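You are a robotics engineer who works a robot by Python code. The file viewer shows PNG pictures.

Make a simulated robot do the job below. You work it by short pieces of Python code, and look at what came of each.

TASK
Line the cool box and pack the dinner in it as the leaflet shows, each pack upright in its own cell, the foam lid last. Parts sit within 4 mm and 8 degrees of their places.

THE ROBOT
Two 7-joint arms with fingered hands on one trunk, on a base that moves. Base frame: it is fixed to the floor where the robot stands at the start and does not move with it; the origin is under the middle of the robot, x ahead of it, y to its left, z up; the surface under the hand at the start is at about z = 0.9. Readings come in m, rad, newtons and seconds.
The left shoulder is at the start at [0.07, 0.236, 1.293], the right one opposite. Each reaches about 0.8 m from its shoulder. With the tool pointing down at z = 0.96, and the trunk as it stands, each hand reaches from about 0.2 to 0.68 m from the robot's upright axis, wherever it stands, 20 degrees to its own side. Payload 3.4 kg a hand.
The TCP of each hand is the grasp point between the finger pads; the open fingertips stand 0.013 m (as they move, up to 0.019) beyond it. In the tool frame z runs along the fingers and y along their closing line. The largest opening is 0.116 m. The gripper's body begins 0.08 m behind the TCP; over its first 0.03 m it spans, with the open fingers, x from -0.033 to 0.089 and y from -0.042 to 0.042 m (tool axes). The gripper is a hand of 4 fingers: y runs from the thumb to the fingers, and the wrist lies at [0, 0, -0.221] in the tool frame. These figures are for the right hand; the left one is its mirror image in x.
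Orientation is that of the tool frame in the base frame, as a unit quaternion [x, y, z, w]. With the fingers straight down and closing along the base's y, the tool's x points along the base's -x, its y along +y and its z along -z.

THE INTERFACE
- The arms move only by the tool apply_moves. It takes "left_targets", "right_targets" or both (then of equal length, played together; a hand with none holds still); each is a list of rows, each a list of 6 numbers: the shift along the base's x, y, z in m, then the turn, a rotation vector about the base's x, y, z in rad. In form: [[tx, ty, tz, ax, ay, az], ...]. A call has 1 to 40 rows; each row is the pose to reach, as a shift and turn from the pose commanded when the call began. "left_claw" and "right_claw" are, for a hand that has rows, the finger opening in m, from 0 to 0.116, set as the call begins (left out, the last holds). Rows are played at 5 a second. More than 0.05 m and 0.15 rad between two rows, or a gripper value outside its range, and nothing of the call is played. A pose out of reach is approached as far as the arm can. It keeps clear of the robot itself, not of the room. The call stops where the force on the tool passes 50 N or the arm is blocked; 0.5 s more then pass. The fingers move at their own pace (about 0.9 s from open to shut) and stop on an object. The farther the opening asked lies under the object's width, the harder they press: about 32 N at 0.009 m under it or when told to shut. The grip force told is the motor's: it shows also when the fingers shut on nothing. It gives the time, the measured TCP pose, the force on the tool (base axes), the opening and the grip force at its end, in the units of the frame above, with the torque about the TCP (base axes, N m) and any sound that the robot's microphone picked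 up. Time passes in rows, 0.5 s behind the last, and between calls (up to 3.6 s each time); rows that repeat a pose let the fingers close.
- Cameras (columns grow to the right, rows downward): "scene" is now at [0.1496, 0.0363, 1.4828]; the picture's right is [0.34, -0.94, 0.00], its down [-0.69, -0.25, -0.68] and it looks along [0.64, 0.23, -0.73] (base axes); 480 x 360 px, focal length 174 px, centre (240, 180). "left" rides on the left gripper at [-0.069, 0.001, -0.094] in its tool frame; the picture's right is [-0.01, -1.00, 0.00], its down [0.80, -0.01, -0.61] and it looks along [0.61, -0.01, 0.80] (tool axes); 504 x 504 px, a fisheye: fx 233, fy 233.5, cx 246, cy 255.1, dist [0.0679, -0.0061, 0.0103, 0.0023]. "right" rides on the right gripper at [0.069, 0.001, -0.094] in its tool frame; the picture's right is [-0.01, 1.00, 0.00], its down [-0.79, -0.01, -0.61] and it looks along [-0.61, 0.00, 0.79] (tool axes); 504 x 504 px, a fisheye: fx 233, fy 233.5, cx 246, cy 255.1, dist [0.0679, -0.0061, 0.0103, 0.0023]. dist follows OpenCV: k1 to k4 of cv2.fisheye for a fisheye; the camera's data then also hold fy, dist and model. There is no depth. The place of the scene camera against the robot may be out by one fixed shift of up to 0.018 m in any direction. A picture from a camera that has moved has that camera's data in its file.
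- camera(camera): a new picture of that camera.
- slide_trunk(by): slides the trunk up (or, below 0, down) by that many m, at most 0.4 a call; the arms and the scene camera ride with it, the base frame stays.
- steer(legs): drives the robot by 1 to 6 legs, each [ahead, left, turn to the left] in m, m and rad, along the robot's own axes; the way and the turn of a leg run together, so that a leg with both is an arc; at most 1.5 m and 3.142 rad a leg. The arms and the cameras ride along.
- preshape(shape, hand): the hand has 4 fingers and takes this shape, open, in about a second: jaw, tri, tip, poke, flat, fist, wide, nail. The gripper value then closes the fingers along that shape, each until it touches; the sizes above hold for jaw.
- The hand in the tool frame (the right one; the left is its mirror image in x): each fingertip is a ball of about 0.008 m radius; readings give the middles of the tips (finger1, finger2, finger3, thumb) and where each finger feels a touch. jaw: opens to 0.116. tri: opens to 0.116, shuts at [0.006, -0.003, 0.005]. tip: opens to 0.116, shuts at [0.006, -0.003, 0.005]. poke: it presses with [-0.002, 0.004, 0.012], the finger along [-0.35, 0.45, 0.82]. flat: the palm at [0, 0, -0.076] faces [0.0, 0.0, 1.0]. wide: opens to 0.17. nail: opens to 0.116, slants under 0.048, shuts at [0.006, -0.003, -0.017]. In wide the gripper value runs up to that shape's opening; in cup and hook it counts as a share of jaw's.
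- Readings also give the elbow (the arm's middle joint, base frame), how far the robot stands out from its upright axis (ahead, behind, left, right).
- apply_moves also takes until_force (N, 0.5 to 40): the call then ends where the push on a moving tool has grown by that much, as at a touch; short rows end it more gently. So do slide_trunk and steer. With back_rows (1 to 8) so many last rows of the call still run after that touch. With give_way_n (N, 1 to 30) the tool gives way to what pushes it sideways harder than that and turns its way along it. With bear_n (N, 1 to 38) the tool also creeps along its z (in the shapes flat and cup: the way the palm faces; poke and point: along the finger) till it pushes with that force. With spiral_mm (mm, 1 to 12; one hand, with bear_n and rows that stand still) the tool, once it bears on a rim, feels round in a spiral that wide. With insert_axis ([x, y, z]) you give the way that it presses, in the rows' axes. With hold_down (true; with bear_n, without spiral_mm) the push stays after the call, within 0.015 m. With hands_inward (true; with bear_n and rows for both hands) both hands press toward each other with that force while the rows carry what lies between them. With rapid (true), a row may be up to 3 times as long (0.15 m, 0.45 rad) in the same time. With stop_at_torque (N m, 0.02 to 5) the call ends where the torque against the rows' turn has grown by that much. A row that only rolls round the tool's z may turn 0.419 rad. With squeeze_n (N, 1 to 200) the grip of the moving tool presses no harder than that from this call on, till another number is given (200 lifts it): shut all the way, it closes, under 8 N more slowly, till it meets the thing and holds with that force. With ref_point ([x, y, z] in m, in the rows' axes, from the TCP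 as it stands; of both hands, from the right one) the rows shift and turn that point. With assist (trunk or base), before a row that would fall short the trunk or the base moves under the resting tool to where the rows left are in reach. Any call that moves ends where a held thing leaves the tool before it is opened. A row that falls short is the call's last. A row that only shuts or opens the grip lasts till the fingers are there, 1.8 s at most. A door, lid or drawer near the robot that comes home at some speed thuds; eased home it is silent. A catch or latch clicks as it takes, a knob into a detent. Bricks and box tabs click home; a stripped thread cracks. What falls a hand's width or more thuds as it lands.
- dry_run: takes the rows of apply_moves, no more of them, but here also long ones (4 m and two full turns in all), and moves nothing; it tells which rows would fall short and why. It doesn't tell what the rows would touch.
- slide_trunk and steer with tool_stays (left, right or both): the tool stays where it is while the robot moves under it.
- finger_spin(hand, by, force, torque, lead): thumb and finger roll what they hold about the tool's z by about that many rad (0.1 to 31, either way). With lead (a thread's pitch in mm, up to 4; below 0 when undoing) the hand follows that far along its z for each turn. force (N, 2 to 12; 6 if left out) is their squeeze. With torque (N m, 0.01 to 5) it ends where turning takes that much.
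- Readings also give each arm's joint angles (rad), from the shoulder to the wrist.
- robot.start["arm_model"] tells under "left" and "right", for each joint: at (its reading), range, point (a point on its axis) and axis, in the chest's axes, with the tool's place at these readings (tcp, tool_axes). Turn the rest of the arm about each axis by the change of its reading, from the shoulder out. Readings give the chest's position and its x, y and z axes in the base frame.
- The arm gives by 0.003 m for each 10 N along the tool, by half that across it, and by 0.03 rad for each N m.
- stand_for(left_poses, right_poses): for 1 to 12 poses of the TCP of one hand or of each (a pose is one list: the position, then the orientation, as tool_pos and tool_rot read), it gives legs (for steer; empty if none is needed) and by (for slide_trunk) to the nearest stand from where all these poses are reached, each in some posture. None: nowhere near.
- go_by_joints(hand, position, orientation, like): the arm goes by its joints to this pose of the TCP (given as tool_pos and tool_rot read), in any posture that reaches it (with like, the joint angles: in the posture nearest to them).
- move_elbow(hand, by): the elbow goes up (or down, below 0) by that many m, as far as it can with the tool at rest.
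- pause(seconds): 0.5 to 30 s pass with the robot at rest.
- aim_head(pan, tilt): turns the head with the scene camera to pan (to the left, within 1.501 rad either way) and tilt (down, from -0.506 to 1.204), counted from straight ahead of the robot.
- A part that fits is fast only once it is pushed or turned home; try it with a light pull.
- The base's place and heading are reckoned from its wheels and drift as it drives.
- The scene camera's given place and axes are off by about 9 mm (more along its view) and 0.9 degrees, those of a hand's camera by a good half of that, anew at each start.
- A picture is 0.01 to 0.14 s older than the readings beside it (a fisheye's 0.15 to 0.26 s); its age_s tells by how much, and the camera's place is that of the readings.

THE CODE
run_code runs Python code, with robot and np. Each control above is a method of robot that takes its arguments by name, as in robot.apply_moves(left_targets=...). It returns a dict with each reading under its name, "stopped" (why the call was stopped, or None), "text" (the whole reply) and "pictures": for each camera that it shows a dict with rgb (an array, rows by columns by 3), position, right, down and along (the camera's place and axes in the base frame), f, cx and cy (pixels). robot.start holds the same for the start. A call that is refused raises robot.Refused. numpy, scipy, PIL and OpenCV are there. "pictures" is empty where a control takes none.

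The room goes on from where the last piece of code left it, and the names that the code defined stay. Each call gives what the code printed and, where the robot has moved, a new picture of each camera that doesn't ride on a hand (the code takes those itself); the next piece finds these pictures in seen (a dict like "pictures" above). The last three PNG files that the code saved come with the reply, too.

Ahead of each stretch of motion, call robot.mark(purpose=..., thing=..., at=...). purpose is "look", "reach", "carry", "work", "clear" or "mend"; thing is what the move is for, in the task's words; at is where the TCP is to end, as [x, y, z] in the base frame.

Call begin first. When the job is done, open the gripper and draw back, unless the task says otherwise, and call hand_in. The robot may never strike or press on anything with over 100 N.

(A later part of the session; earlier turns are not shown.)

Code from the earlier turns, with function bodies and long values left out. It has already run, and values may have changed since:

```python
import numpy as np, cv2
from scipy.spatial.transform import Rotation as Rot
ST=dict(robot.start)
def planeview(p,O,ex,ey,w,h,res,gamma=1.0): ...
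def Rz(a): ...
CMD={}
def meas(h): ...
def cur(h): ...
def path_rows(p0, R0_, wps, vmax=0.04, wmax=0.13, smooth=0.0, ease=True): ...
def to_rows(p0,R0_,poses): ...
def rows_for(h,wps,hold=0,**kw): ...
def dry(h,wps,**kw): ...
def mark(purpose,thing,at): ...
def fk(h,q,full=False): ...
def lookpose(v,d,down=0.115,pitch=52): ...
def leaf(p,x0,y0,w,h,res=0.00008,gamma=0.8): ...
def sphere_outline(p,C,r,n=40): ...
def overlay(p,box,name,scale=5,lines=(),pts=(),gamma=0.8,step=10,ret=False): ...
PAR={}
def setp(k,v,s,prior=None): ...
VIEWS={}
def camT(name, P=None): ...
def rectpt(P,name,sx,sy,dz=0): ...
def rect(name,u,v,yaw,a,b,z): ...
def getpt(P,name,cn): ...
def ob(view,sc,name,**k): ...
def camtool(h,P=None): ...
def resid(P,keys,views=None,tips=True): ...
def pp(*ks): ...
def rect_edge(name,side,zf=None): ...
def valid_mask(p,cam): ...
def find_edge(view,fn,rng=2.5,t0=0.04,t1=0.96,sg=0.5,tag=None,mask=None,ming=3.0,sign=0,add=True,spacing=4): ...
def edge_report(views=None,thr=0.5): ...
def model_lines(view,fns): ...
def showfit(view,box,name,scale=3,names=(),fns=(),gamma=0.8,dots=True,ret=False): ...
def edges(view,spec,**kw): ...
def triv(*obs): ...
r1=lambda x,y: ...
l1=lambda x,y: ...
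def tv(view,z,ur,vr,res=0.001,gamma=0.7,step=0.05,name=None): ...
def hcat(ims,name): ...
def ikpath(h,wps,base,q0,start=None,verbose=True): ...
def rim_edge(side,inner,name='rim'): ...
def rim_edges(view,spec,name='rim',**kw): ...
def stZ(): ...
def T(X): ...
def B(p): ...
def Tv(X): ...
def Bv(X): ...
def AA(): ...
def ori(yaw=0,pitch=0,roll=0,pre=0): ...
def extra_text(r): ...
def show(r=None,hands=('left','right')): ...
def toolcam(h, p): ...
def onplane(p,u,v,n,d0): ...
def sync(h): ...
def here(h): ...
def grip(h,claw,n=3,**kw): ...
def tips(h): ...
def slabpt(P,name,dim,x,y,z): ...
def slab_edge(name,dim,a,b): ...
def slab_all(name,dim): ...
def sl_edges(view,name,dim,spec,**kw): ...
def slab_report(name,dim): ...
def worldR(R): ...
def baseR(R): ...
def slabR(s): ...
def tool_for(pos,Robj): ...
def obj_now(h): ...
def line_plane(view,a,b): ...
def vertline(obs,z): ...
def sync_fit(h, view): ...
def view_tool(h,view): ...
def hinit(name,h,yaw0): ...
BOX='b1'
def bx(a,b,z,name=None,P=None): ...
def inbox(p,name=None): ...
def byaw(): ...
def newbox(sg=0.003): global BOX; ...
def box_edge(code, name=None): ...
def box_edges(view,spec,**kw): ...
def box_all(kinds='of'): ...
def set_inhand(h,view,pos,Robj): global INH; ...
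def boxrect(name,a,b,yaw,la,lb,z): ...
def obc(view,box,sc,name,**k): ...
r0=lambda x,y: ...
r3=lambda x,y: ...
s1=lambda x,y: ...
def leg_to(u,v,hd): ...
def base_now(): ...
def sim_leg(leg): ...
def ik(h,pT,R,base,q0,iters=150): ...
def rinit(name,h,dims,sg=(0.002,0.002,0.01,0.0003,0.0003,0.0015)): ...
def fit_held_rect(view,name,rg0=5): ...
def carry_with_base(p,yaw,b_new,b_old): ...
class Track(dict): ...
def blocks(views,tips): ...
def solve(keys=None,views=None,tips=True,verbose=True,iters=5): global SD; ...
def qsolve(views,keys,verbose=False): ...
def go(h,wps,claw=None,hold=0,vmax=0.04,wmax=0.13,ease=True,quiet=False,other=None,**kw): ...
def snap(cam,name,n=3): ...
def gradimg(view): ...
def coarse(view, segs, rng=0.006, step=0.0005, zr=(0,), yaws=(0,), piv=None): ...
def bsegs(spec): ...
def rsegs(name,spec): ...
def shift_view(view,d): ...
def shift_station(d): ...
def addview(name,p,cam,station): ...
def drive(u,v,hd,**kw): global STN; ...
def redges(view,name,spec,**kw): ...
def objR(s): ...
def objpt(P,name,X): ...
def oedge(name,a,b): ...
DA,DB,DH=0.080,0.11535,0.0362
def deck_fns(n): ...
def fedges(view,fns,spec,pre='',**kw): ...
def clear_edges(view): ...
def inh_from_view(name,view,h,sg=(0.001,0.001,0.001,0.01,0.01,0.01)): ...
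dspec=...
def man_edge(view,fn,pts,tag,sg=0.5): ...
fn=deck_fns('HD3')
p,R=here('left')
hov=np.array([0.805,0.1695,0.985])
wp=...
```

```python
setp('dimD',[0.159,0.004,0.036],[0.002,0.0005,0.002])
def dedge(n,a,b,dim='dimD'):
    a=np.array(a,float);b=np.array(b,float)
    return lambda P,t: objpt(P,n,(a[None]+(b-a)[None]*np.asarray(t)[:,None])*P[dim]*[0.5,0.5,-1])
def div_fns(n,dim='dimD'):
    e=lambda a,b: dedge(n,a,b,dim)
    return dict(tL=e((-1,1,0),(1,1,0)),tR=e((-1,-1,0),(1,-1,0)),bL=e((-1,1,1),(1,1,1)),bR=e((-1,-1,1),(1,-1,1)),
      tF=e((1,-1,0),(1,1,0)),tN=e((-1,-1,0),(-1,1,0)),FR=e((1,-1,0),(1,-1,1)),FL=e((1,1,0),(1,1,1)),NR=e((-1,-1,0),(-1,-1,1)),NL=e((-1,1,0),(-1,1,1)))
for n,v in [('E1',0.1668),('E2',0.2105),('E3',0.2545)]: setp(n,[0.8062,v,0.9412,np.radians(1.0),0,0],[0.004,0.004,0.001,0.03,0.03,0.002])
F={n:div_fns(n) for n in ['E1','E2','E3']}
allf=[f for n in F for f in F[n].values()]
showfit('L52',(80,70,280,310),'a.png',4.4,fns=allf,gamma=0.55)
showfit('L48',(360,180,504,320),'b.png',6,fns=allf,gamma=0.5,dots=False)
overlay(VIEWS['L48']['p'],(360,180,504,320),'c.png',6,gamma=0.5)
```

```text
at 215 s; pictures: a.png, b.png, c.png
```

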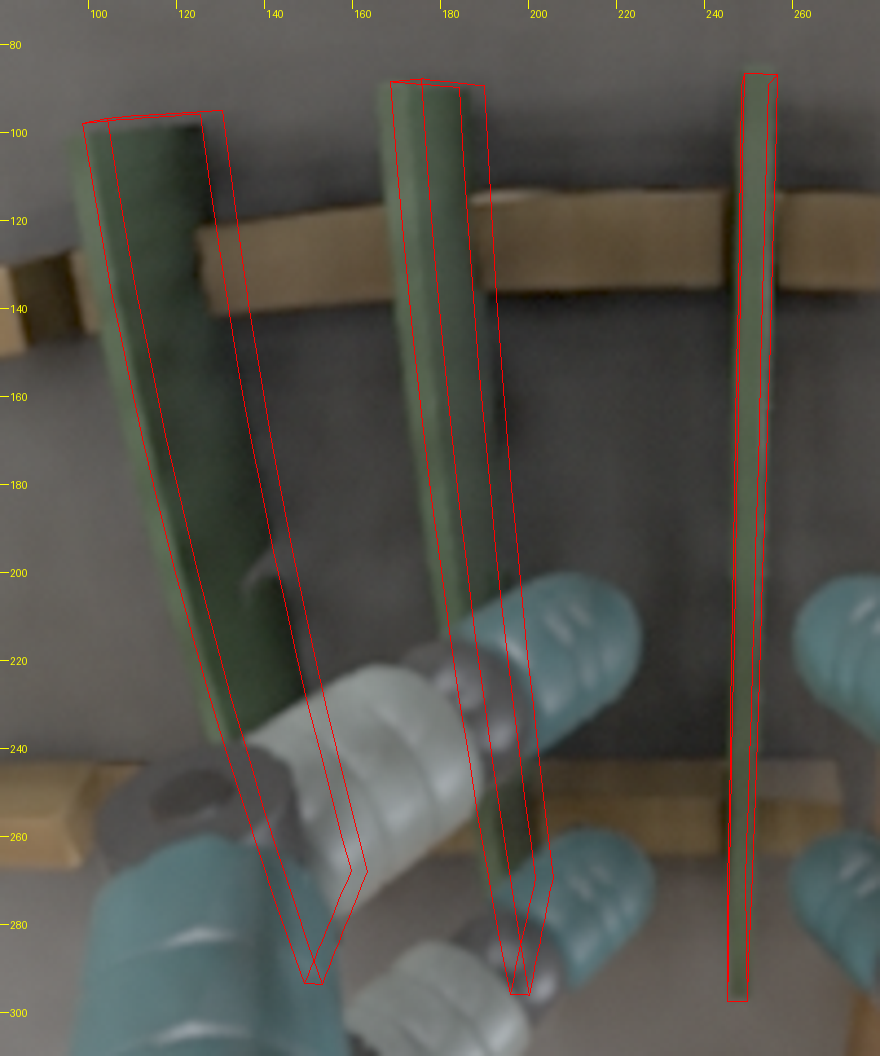

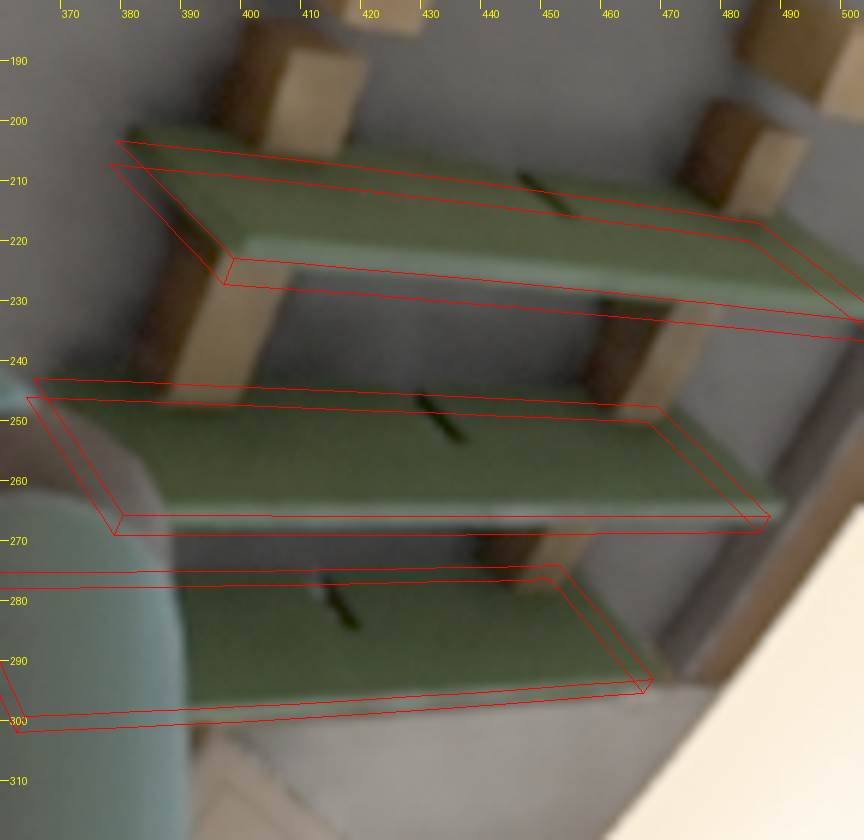

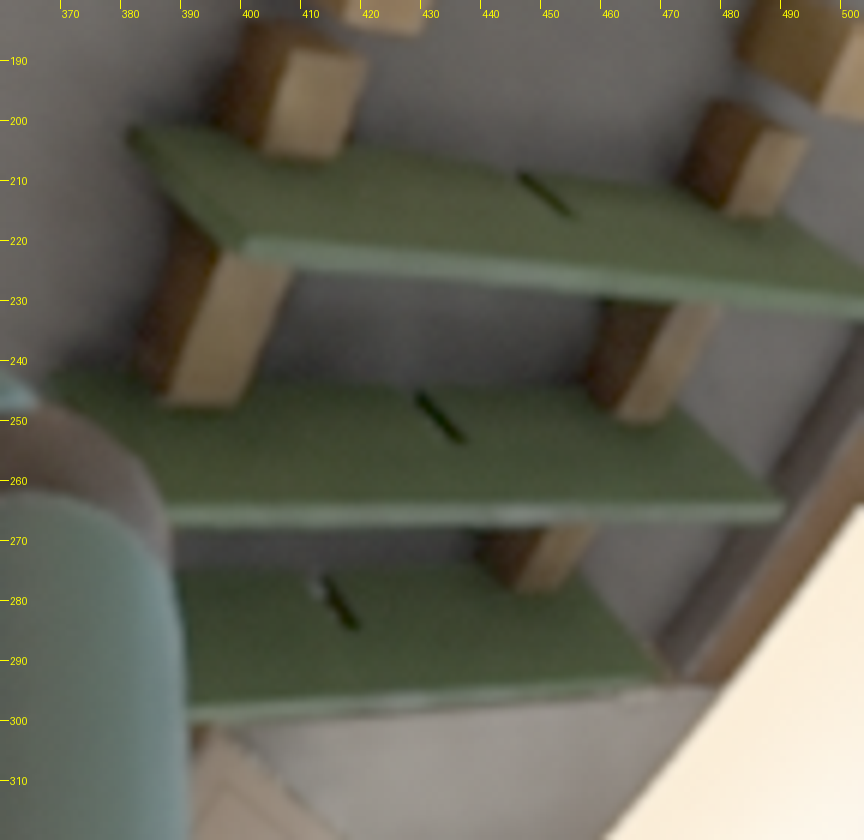

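```python
for n,v in [('E1',0.1668),('E2',0.2118),('E3',0.2568)]: setp(n,[0.8065,v,0.9412,np.radians(1.0),0,0],[0.004,0.004,0.001,0.03,0.03,0.002])
for it in range(2):
    fedges('L52',F['E1'],[('tL',0.03,0.97),('tR',0.03,0.97),('tF',0.25,0.75),('tN',0.3,0.7)],'E1',rng=2.5,ming=1.5)
    fedges('L52',F['E2'],[('tL',0.52,0.97),('tR',0.52,0.97),('tF',0.25,0.75),('FR',0.1,0.9),('bR',0.88,0.98)],'E2',rng=2,ming=1.5)
    fedges('L52',F['E3'],[('tL',0.42,0.97),('tR',0.42,0.97),('FR',0.1,0.9),('bR',0.55,0.7),('bR',0.88,0.98)],'E3',rng=2.5,ming=1.5)
    fedges('L48',F['E3'],[('tL',0.05,0.9),('tR',0.15,0.5),('NR',0.05,0.5),('FL',0.1,0.8),('bL',0.3,0.45),('bL',0.55,0.7)],'E3',rng=2,ming=1.5)
    fedges('L48',F['E2'],[('tL',0.1,0.9),('tR',0.15,0.65),('FL',0.1,0.9),('bL',0.3,0.45),('bL',0.55,0.7)],'E2',rng=2,ming=1.5)
    fedges('L48',F['E1'],[('tL',0.25,0.9),('FL',0.1,0.9),('bL',0.3,0.45),('bL',0.55,0.7)],'E1',rng=2,ming=1.5)
    qsolve(['L52','L48'],['E1','E2','E3','dimD'],True)
edge_report(['L52','L48']); pp('E1','E2','E3','dimD','v_L52','v_L48')
showfit('L52',(80,70,280,310),'a.png',4.4,fns=allf,gamma=0.55)
showfit('L48',(360,180,504,320),'b.png',6,fns=allf,gamma=0.5)
print(view_tool('left','L52')[0],here('left')[0])
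```

```text
n 425 median|r| 0.13 rms 0.49
n 434 median|r| 0.14 rms 0.47
L48 deckR4 5 1.02 0.05
L52 E2FR3 3 -0.54 0.35
L52 E2bR4 5 -0.31 0.78
L48 E2bL4 4 0.29 1.12
E1 [808.  167.9 941.4  23.1  10.4  -0.4] +- [ 0.6  0.5  0.5  2.6 12.   1.9]
E2 [807.7 213.1 941.4  23.9   1.6   1. ] +- [0.6 0.4 0.5 3.4 6.3 1.9]
E3 [806.3 258.3 941.4  23.1   7.8  -0.4] +- [0.6 0.4 0.5 2.8 4.9 1.9]
dimD [158.    4.1  35.6] +- [0.8 0.1 0.3]
v_L52 [-1.  -0.8 -0.7  0.6 -0.4 -0.2] +- [0.5 0.6 0.7 1.4 1.4 1.4]
v_L48 [-0.9  0.8 -1.1 -1.4 -0.1 -0.9] +- [0.3 0.3 0.2 1.3 1.2 1.2]
[0.80687014 0.17180633 0.98316497] [0.805  0.1695 0.985 ]
at 215 s; pictures: a.png, b.png
```

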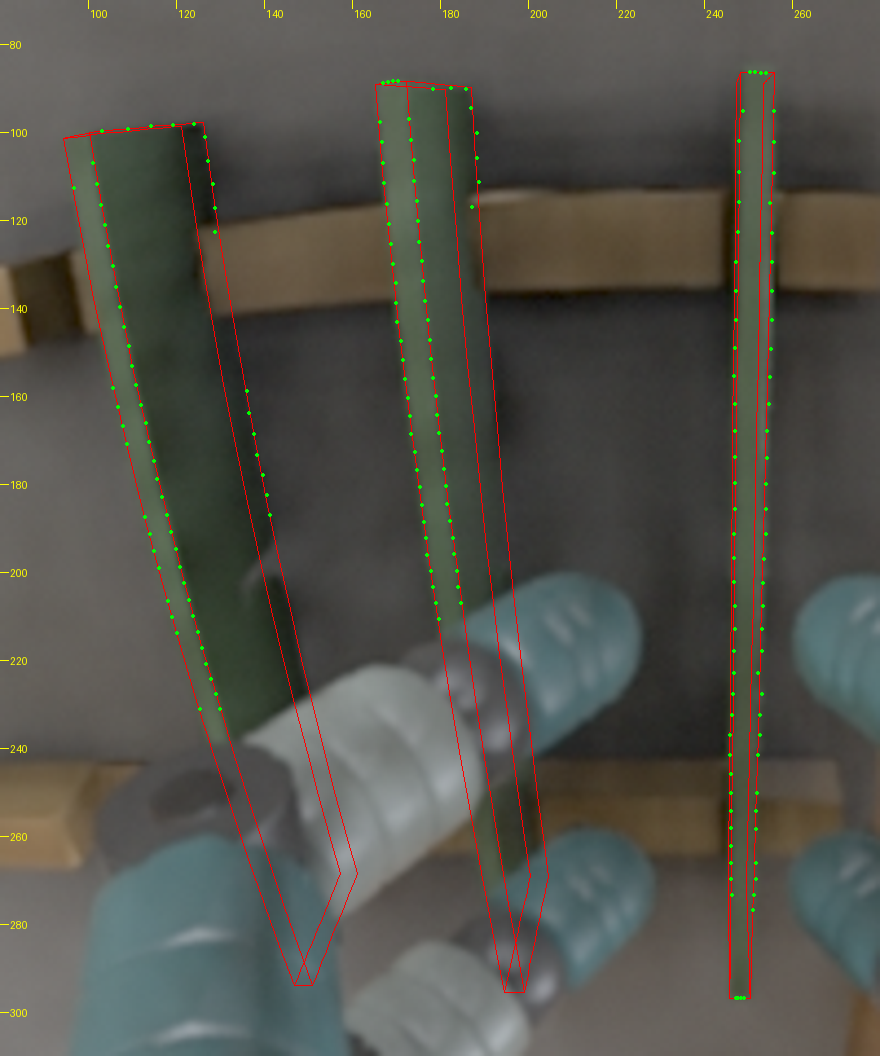

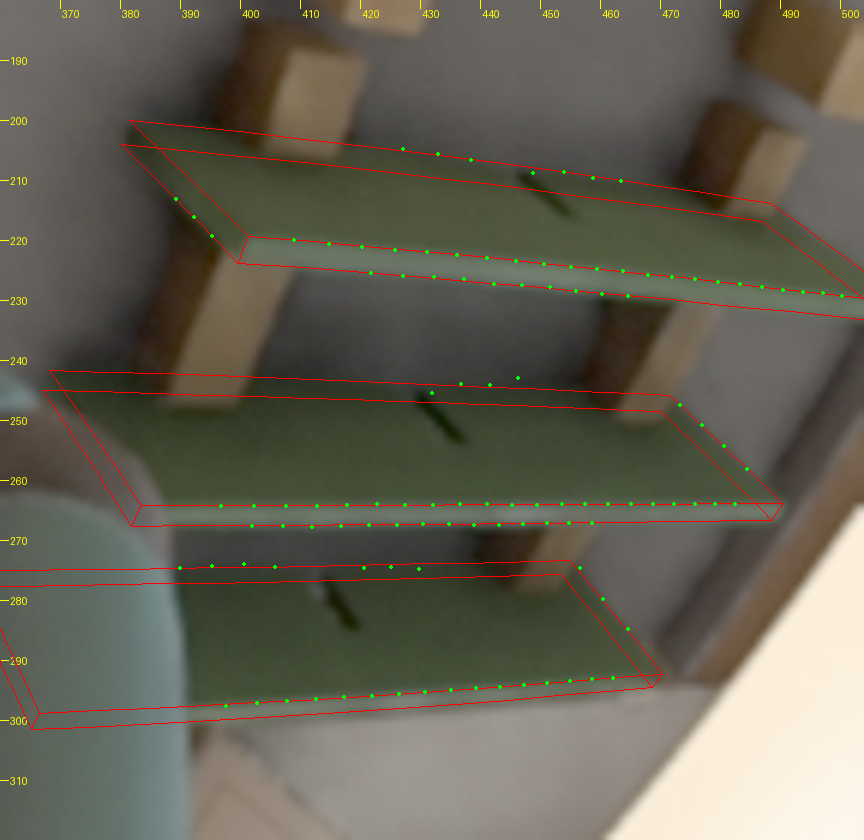

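```python
def blend(h,view,w=0.6):
    tp,Rw=view_tool(h,view); p,R=here(h); d=(baseR(Rw)*R.inv()).as_rotvec()
    CMD[h]=(B(p+w*(tp-p)),Rot.from_rotvec(d*w)*R)
blend('left','L52',0.7)
g=np.r_[PAR['E1'][:2],0.938]; Rg=ori(np.degrees(PAR['E1'][3])+1.5)
mark('reach','green divider',g)
r=go('left',[(g+[0,0,0.022],Rg,0.012),(g,Rg,0.012)],hold=1)
r=grip('left',0.0,n=3,squeeze_n=12)
print(ST['left_touch'])
```

```text
left err mm [-2.9 -0.4  1.4] deg [ 0.15  0.21 -0.14]
t 216.9 stopped: no
left T [0.8051 0.1676 0.9394] F [ 0.3  0.8 -0.5] M [-0.01 -0.01  0.03] open 0.0168 grip 0.2 q [ 1.14  0.92 -1.35  1.25 -1.78  1.38 -0.76]
left err mm [-3.  -0.5  1.3] deg [ 0.15  0.21 -0.25]
t 218.4 stopped: no
left T [0.805  0.1675 0.9393] F [ 0.4 -0.3 -0.6] M [ 0.05 -0.02 -0.06] open 0.0 grip 12.0 q [ 1.14  0.92 -1.35  1.25 -1.78  1.37 -0.76]
[[-0.0171, 0.0034, 0.0049], [0.0191, 0.0033, 0.0047], [0.0182, -0.0011, 0.003], [-0.0196, -0.0008, 0.0052]]
at 218 s; pictures: scene
```

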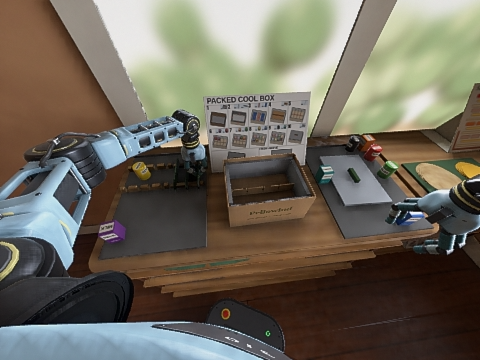

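```python
snap('left','L53')
setp('HE',PAR['E1'],[0.002,0.002,0.001,0.03,0.03,0.005]); fn=div_fns('HE')
for it in range(2):
    fedges('L53',fn,[('tL',0.03,0.2),('tR',0.03,0.2),('tL',0.68,0.97),('tR',0.68,0.97),('tF',0.25,0.75),('tN',0.3,0.7)],'HE',rng=4 if it==0 else 2,ming=1.5)
    fedges('L53',F['E2'],[('tL',0.62,0.97),('tR',0.62,0.97),('tF',0.25,0.75),('FR',0.1,0.9)],'E2',rng=4 if it==0 else 2,ming=1.5)
    fedges('L53',F['E3'],[('tR',0.62,0.97),('FR',0.1,0.9),('bR',0.88,0.98)],'E3',rng=4 if it==0 else 2,ming=1.5)
    qsolve(['L53'],['HE'],True)
edge_report(['L53']); pp('HE','E1','v_L53'); print(view_tool('left','L53')[0])
showfit('L53',(60,10,330,380),'a.png',2.8,fns=list(fn.values())+list(F['E2'].values())+list(F['E3'].values()),gamma=0.55)
overlay(VIEWS['L53']['p'],(60,10,330,380),'b.png',2.8,gamma=0.55,step=20)
```

```text
L53 tool [0.8048 0.1672 0.9393] vs cmd mm [-3.2 -0.8  1.3] deg [ 0.19  0.   -0.34]
n 178 median|r| 0.17 rms 0.54
n 180 median|r| 0.18 rms 0.43
L53 E2tF2 3 0.8 0.09
HE [809.  168.2 942.3  26.9  10.4   0.6] +- [ 0.2  0.2  0.5  1.7 29.9  4.6]
E1 [808.  167.9 941.4  23.1  10.4  -0.4] +- 
v_L53 [ 0.1 -2.1 -0.5  0.5  1.1 -1.5] +- [0.2 0.3 0.3 1.4 1.3 1.3]
[0.8068656  0.16704782 0.93839157]
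at 218 s; pictures: a.png, b.png
```

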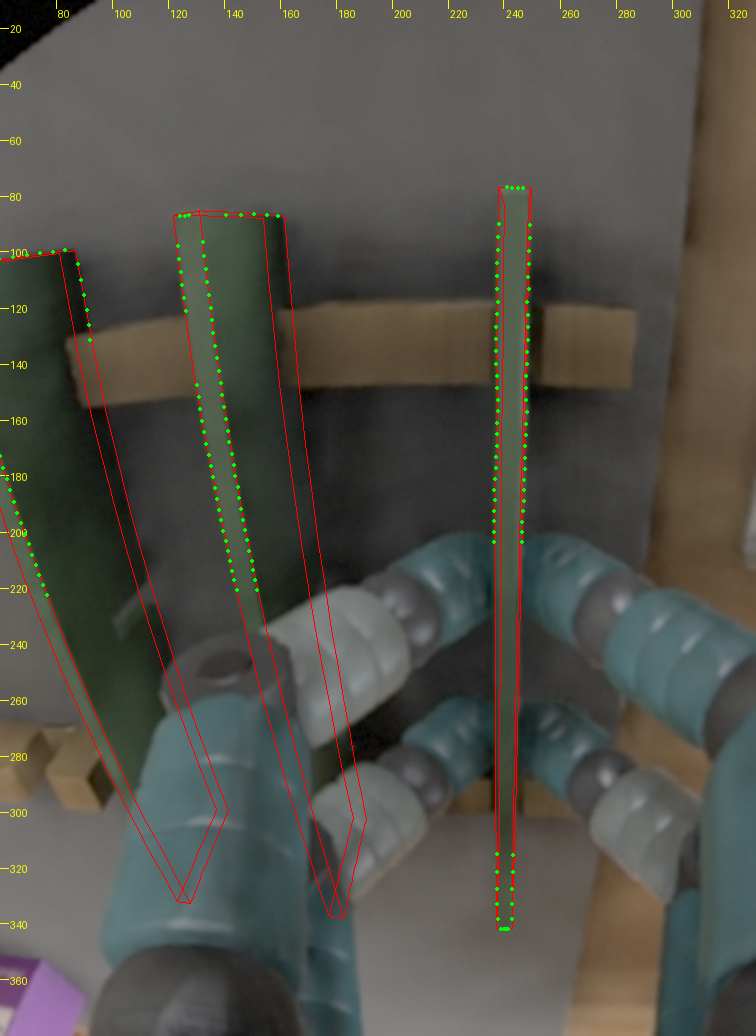

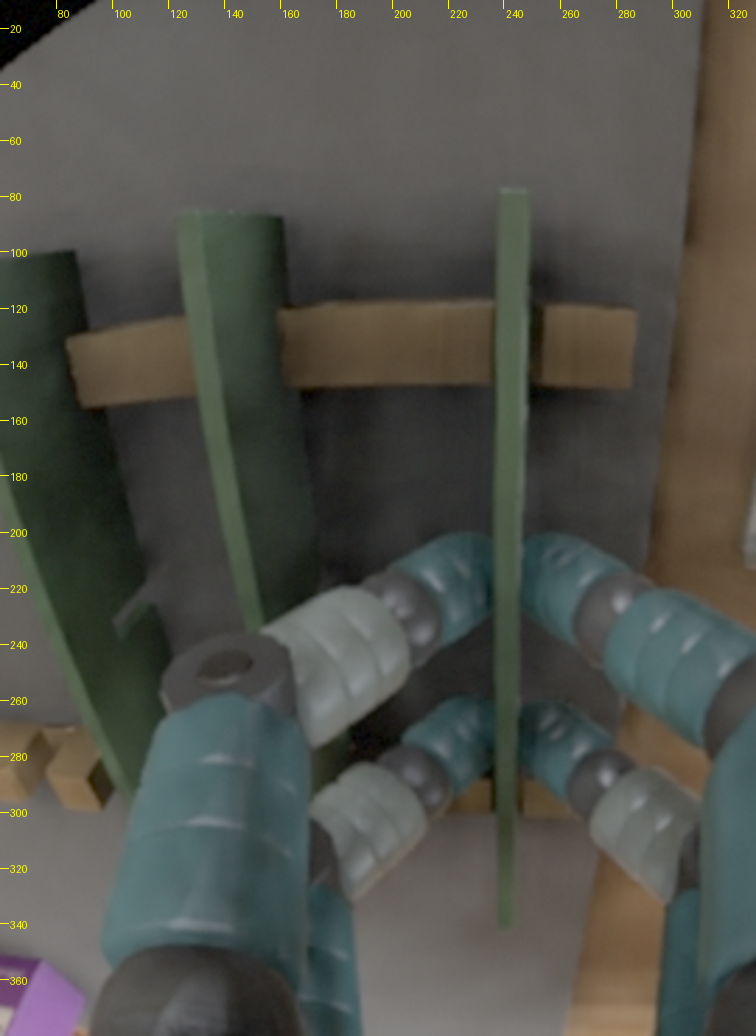

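```python
PAR['HE']=PAR['HE']*[1,1,1,1,0,1]
set_inhand('left','L53',PAR['HE'][:3],objR(PAR['HE']))
Rb=Rz(PAR[BOX][2]-np.radians(0.3)); pq,Rq=obj_now('left')
wp=[tool_for(pos,Ro)+(vm,) for pos,Ro,vm in [(pq+[0,0,0.03],Rq,0.015),(pq+[-0.02,0,0.135],Rq,0.04),(np.array([0.72,0.05,1.10]),Rb,0.045),(bx(0,-0.05,1.095),Rb,0.04),(bx(-0.0005,-0.0575,1.078),Rb,0.015),(bx(-0.0005,-0.0575,1.064),Rb,0.007)]]
d=dry('left',wp)
mark('carry','green divider',tool_for(bx(0,-0.058,0.977),Rb)[0])
r=go('left',wp,hold=1)
```

```text
tool [0.8069 0.167  0.9384] in hand [-2.2  1.1 -3.9]
17 rows: every row is in reach
left fingertips at the last pose, as now bent (base frame): [[0.675, 0.125, 1.055], [0.64, 0.11, 1.055], [0.646, 0.097, 1.056], [0.679, 0.112, 1.055]]
left err mm [-1.2  1.4 -0.4] deg [ 0.04  0.13 -0.03]
t 223.1 stopped: no
left T [ 0.6623 -0.1351  1.0597] F [ 0.6 -0.  -0.3] M [ 0.   -0.02  0.02] open 0.0 grip 12.5 q [ 1.41  0.23 -1.38  1.22 -1.77  1.66 -0.11]
at 223 s; pictures: scene
```

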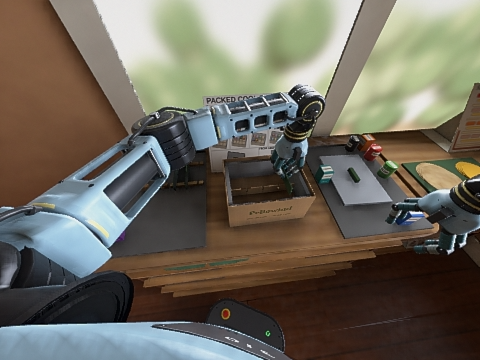

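```python
snap('left','L54')
setp('DK',list(bx(-0.001,0.0005,0.941))+[PAR[BOX][2]-np.radians(0.4),0,0],[0.002,0.002,0.001,0.01,0.003,0.003]); DK=deck_fns('DK')
inh_from_view('HE2','L54','left'); fn=div_fns('HE2')
showfit('L54',(0,0,504,400),'a.png',2,fns=list(fn.values())+list(DK.values())+box_all('o'),names=['WF','WB','WL','WR'],gamma=0.6)
overlay(VIEWS['L54']['p'],(0,0,504,400),'b.png',2,step=20,gamma=0.6)
```

```text
L54 tool [ 0.6626 -0.1349  1.0592] vs cmd mm [-0.8  1.6 -0.9] deg [-0.    0.12 -0.11]
at 223 s; pictures: a.png, b.png
```

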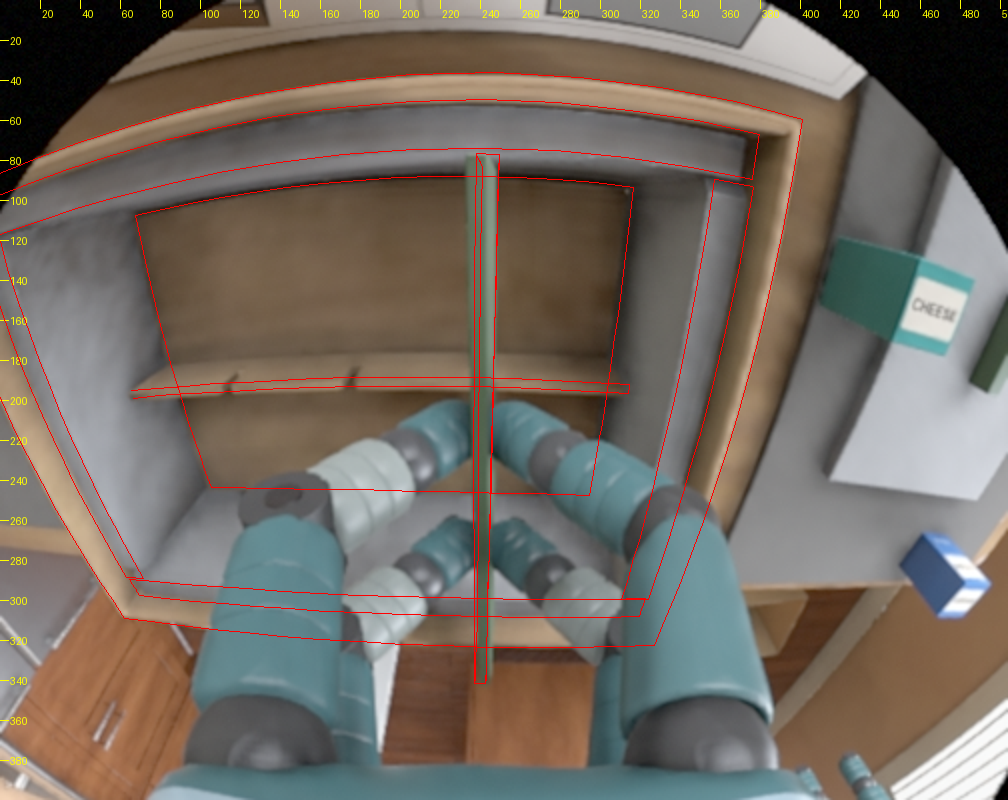

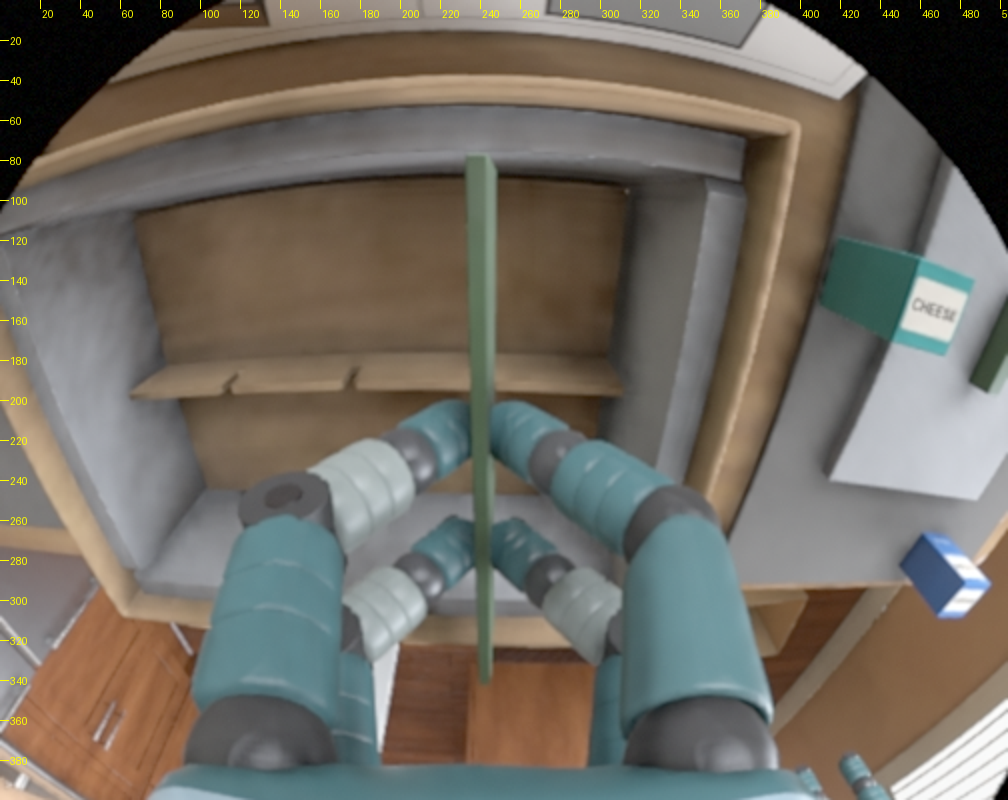

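```python
spec=[('Fo',0.03,0.7),('Ro',0.5,0.95),('No',0.75,0.95),('No',0.33,0.42),('No',0.12,0.22),('Lo',0.05,0.4)]
d=coarse('L54',bsegs(spec),rng=0.004,zr=(-0.001,0,0.001)); print(d); shift_view('L54',d)
box_edges('L54',spec,rng=1.8); qsolve(['L54'],[],True)
dks=[('F',0.02,0.18),('F',0.3,0.95),('L',0.55,0.97),('L',0.03,0.3),('R',0.55,0.97),('N',0.85,0.97),('N',0.3,0.38),('sN',0.02,0.2),('sN',0.3,0.46),('sN',0.55,0.72),('sN',0.8,0.97)]
DK['sB']=oedge('DK',(0.002,-0.115,0),(0.002,0.115,0))
fedges('L54',DK,dks+[('sB',0.02,0.2),('sB',0.3,0.97)],'DK',rng=2,ming=1.5); qsolve(['L54'],['DK'],True); edge_report(['L54'])
print(inbox(PAR['DK'][:3])*1000,np.degrees(PAR['DK'][3:]),byaw()); pp('v_L54')
slots=[oedge('DK',(0.002,b+s*0.0025,DH),(0.002,b+s*0.0025,DH-0.018)) for b in (-0.058,0,0.058) for s in (-1,1)]
showfit('L54',(0,0,504,400),'a.png',2,fns=list(DK.values())+box_all('o'),gamma=0.6)
showfit('L54',(60,160,200,215),'b.png',7,fns=slots+[DK['sN'],DK['sF']],gamma=0.6,dots=False)
hcat([overlay(VIEWS['L54']['p'],b,'',9,gamma=0.6,ret=True) for b in [(222,68,258,160),(222,160,258,252),(222,255,258,347)]],'c.png') if False else None
```

```text
[-0.0005  0.002  -0.001 ]
n 115 median|r| 0.16 rms 0.56
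n 283 median|r| 0.2 rms 0.55
L54 boxNo3 6 -0.32 0.85
L54 DKsN10 8 0.02 1.07
[ -1.84603849   1.38235935 942.42711229] [ 2.15883918 -0.1389418  -0.05672388] 2.4404308550223774
v_L54 [ 1.8  0.2 -0.8 -0.   0.  -1.5] +- [0.3 0.3 0.1 1.3 1.1 1. ]
at 223 s; pictures: a.png, b.png
```

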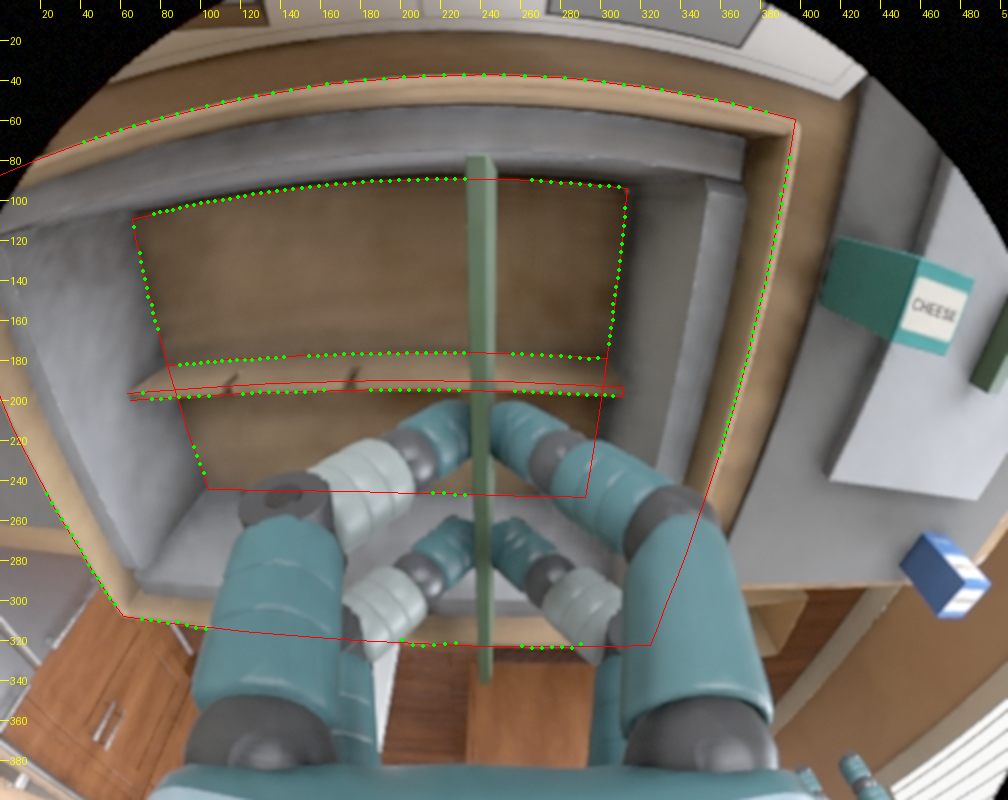

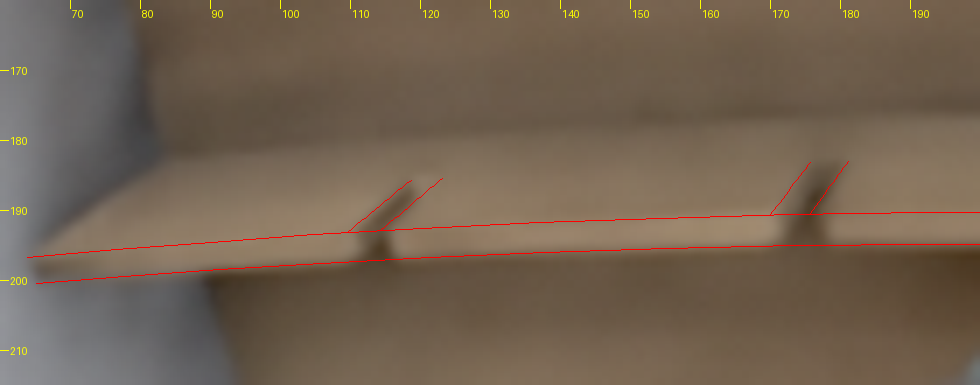

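```python
hcat([overlay(VIEWS['L54']['p'],b,'',9,gamma=0.6,ret=True) for b in [(222,68,258,160),(222,160,258,252),(222,255,258,347)]],'c.png')
img=VIEWS['L54']['p']['rgb']
for y in (82,90,100,120,140,160,180,198,240,250,305,315,330,338): print(y,229,img[y,229:253,1].round().astype(int))
print(img[74:84,238,1].round(),img[337:346,242,:].round().T)
```

```text
82 229 [ 46  46  47  48  55  63  66  66  67  67  68  69  70  82 101 109 104  87  56  39  38  38  39  39]
90 229 [ 25  24  25  32  47  60  65  66  67  68  69  71  73  80  94 101 103  99  81  45  24  23  23  23]
100 229 [ 32  33  33  37  46  60  66  67  68  69  71  72  74  81  95 102 104 101  81  48  28  27  26  27]
120 229 [ 42  43  42  44  49  59  63  65  66  66  66  67  68  79  97 108 110 106  85  58  46  44  44  43]
140 229 [ 40  40  40  40  42  52  64  66  67  67  67  67  69  80  95 106 107 102  83  62  49  47  46  44]
160 229 [ 43  44  44  45  47  51  59  64  65  63  64  63  64  72  88 100 103  97  71  48  41  40  40  41]
180 229 [60 61 59 59 58 54 55 59 60 61 61 61 62 67 80 91 92 88 76 66 63 63 62 61]
198 229 [24 25 28 29 29 34 43 51 54 55 54 54 53 54 56 56 56 53 43 34 30 28 28 27]
240 229 [58 56 55 52 50 49 49 45 46 51 53 53 52 55 69 84 92 88 70 52 46 44 45 44]
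250 229 [73 75 77 78 79 81 77 60 47 46 48 49 49 51 61 76 87 85 78 73 72 72 71 69]
305 229 [54 54 55 56 57 56 57 58 56 52 50 51 52 52 58 76 96 97 85 78 74 74 73 72]
315 229 [62 63 65 66 68 71 74 75 76 67 53 50 53 53 57 75 95 99 97 95 95 95 96 96]
330 229 [28 27 27 26 25 25 24 25 26 31 38 45 48 47 52 66 70 42 22 23 24 23 23 24]
338 229 [26 25 24 23 22 24 28 30 33 34 38 42 45 46 46 50 51 41 34 33 34 35 34 35]
[ 95.  95. 105.  98.  75.  65.  67.  67.  67.  68.] [[36. 36. 36. 40. 47. 62. 74. 82. 85.]
 [47. 46. 45. 45. 43. 45. 45. 45. 45.]
 [30. 30. 28. 28. 26. 26. 25. 23. 22.]]
at 223 s; pictures: c.png
```

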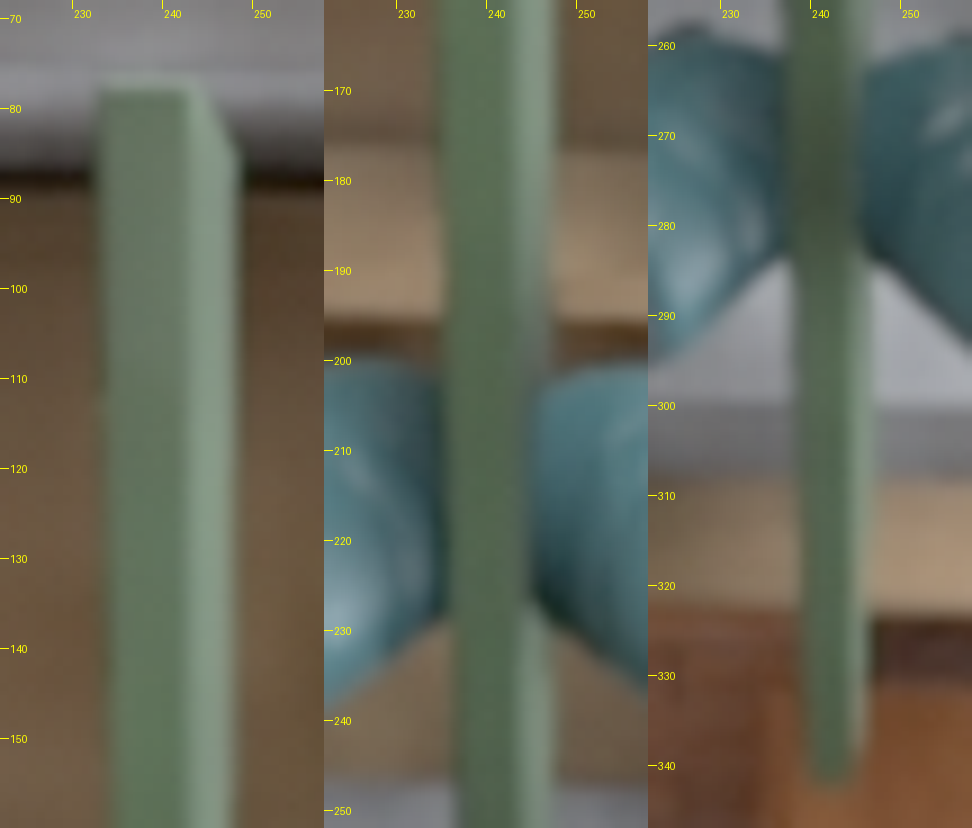

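```python
inh_from_view('HE2','L54','left',(0.003,0.003,0.001,0.05,0.2,0.01)); fn=div_fns('HE2')
man_edge('L54',fn['tL'],[(233.5,82.5),(233.4,90.5),(233.7,100.5),(234.0,120.5),(234.5,140.5),(235.2,160.5),(236.3,250.5),(238.2,305.5),(238.6,315.5),(239.3,330.5)],'m1',0.4)
man_edge('L54',fn['tR'],[(243.0,82.5),(243.1,90.5),(243.1,100.5),(243.0,120.5),(243.0,140.5),(243.2,160.5),(243.3,180.5),(243.8,240.5),(244.1,250.5),(244.6,305.5),(244.6,315.5)],'m2',0.4)
man_edge('L54',fn['bR'],[(248.3,90.5),(248.2,100.5),(247.9,120.5),(247.8,140.5),(247.6,160.5),(247.5,180.5),(247.4,240.5),(247.3,250.5),(247.0,305.5)],'m3',0.4)
man_edge('L54',fn['tF'],[(236,77.8),(239,77.8)],'m4',0.4); man_edge('L54',fn['tN'],[(241.5,342.2),(243,342.2)],'m5',0.4)
solve(keys=['HE2'],views=['L54'],tips=False); edge_report(['L54'])
def indeck(p): return objR(PAR['DK']).inv().apply(np.asarray(p)-PAR['DK'][:3])
def div_report(n):
    print('top',(1000*indeck(PAR[n][:3])).round(2),'bottom',(1000*indeck(objpt(PAR,n,[0,0,-0.0356]))).round(2),'rot',np.degrees((objR(PAR['DK']).inv()*objR(PAR[n])).as_rotvec()).round(2))
div_report('HE2'); pp('HE2')
hcat([showfit('L54',b,'',9,fns=list(fn.values()),gamma=0.6,ret=True) for b in [(222,68,258,160),(222,160,258,252),(222,255,258,347)]],'c.png')
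print(ST['left_touch'],ST.get('left_fingertips'),[k for k in ST if 'left' in k])
```

```text
n 317 median|r| 0.21 rms 0.73
L54 boxNo3 6 -0.32 0.85
L54 DKsN10 8 0.02 1.07
L54 m2 11 1.1 0.45
top [  1.26 -58.98 120.62] bottom [  0.69 -60.18  85.05] rot [-1.93  0.94  1.16]
HE2 [ 665.1 -135.2 1063.2   57.9  -36.    15.8] +- [0.1 0.1 0.6 1.1 2.8 7.7]
[[-0.0189, 0.0034, 0.0048], [0.0194, 0.0028, 0.0045], [0.0186, -0.0012, 0.0037], [-0.0177, -0.0013, 0.0046]] [[-0.019, 0.0077, 0.005], [0.0191, 0.0081, 0.0041], [0.0194, -0.0062, 0.0037], [-0.0175, -0.005, 0.0051]] ['left_tool_pos', 'left_tool_rot', 'left_ft_force', 'left_moment', 'left_opening', 'left_grip_force', 'left_shape', 'left_fingertips', 'left_joint angles', 'left_elbow', 'trunk travel left (down, up)', "left joints allow a turn about the tool's z of", 'left_mean force', 'left_touch', 'stopped in row 4 (left hand)', 'stopped in row 16 (left hand)']
at 223 s; pictures: c.png
```

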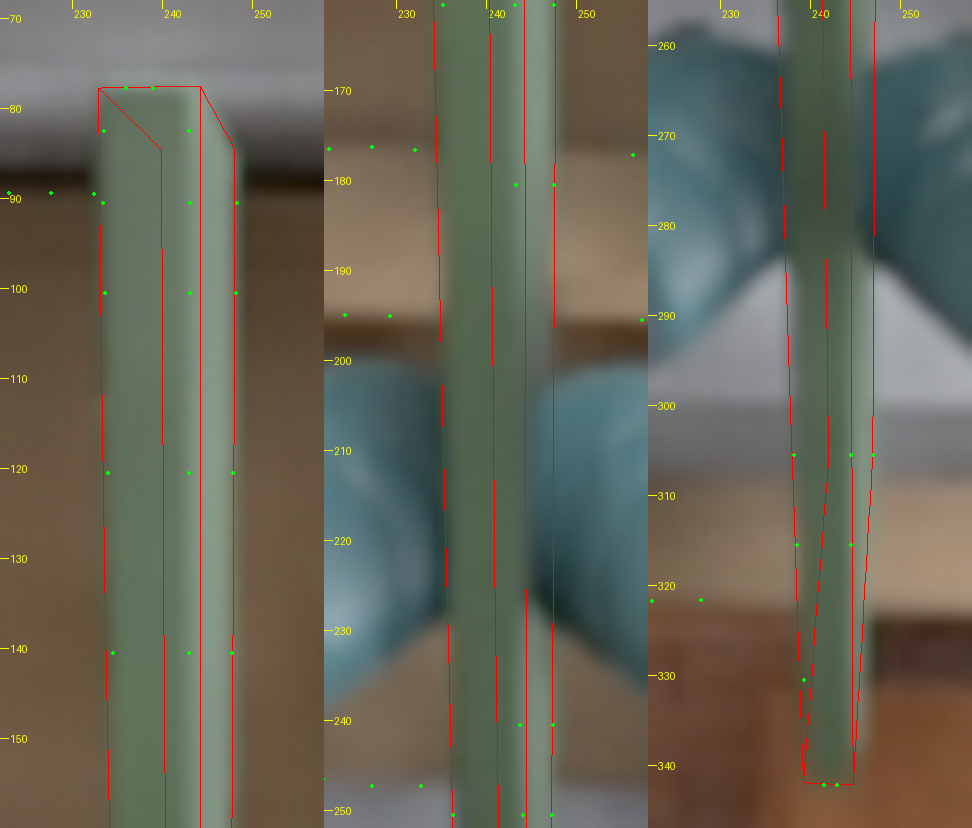

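```python
inh_from_view('HE2','L54','left',(0.003,0.003,0.0004,0.05,0.2,0.004))
solve(keys=['HE2'],views=['L54'],tips=False); div_report('HE2')
set_inhand('left','L54',PAR['HE2'][:3],objR(PAR['HE2']))
RD=Rz(PAR['DK'][3])
def dk(a,b,z): return np.r_[(PAR['DK'][:3]+RD.apply([a,b,0]))[:2],z]
ztop=PAR['DK'][2]+DH; print(ztop)
wp=[tool_for(dk(0,-0.0587,z),RD)+(vm,) for z,vm in [(1.058,0.004),(ztop+0.0356+0.012,0.012),(ztop+0.0356+0.005,0.004)]]
r=go('left',wp,until_force=2.0,hold=1)
```

```text
n 317 median|r| 0.22 rms 0.76
top [  1.12 -59.01 121.33] bottom [  0.92 -60.17  85.75] rot [-1.87  0.34  1.13]
tool [ 0.6631 -0.1367  1.06  ] in hand [-2.   1.3 -3.9]
0.9786271122946243
left err mm [-1.5  1.7 -0.3] deg [-0.4   0.18  0.31]
t 225.7 stopped: no
left T [ 0.6606 -0.1348  1.015 ] F [ 0.3 -0.1  0. ] M [-0.01  0.    0.01] open 0.0 grip 11.9 q [ 1.35  0.2  -1.43  1.17 -1.81  1.6  -0.13]
at 226 s; pictures: scene
```

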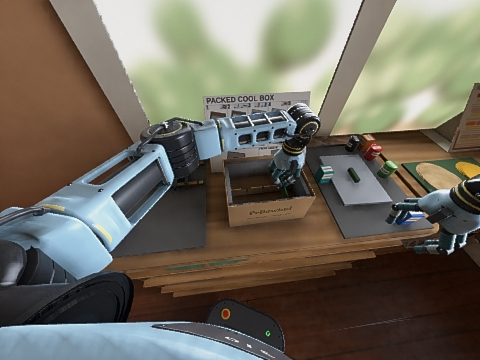

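```python
snap('left','L55')
dks=[('F',0.02,0.18),('F',0.32,0.95),('L',0.55,0.97),('R',0.55,0.97),('sN',0.3,0.46),('sN',0.55,0.72),('sN',0.8,0.97),('sB',0.02,0.2),('sB',0.3,0.97)]
d=coarse('L55',[(DK[s],a,b) for s,a,b in dks],rng=0.004,zr=(-0.001,0,0.001)); print(d); shift_view('L55',d)
for it in range(2):
    fedges('L55',DK,dks,'DK',rng=2,ming=1.5); qsolve(['L55'],[],True)
edge_report(['L55']); pp('v_L55')
inh_from_view('HE3','L55','left',(0.002,0.002,0.0004,0.05,0.2,0.004)); fn=div_fns('HE3'); div_report('HE3')
showfit('L55',(0,0,504,400),'a.png',2,fns=list(DK.values())+box_all('o')+list(fn.values()),gamma=0.6)
hcat([showfit('L55',(40,180,200,240),'',6,fns=slots+[DK['sN'],DK['sF']],gamma=0.6,dots=False,ret=True)],'b.png')
hcat([showfit('L55',b,'',9,fns=list(fn.values())+slots,gamma=0.6,ret=True,dots=False) for b in [(222,68,258,160),(222,160,258,252),(222,255,258,347)]],'c.png')
```

```text
L55 tool [ 0.6609 -0.1354  1.0147] vs cmd mm [-1.1  1.1 -0.6] deg [-0.41  0.14  0.13]
[ 0.      0.0005 -0.001 ]
n 153 median|r| 0.15 rms 0.46
n 159 median|r| 0.15 rms 0.65
L55 DKL2 13 -0.38 0.92
L55 DKsN4 6 1.01 0.66
v_L55 [ 0.4  0.4 -1.1  0.3  0.4 -2.3] +- [0.3 0.2 0.2 1.4 1.2 0.9]
top [ -0.63 -58.16  77.18] bottom [ -0.75 -58.28  41.58] rot [-0.21  0.2   0.25]
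at 226 s; pictures: a.png, b.png, c.png
```

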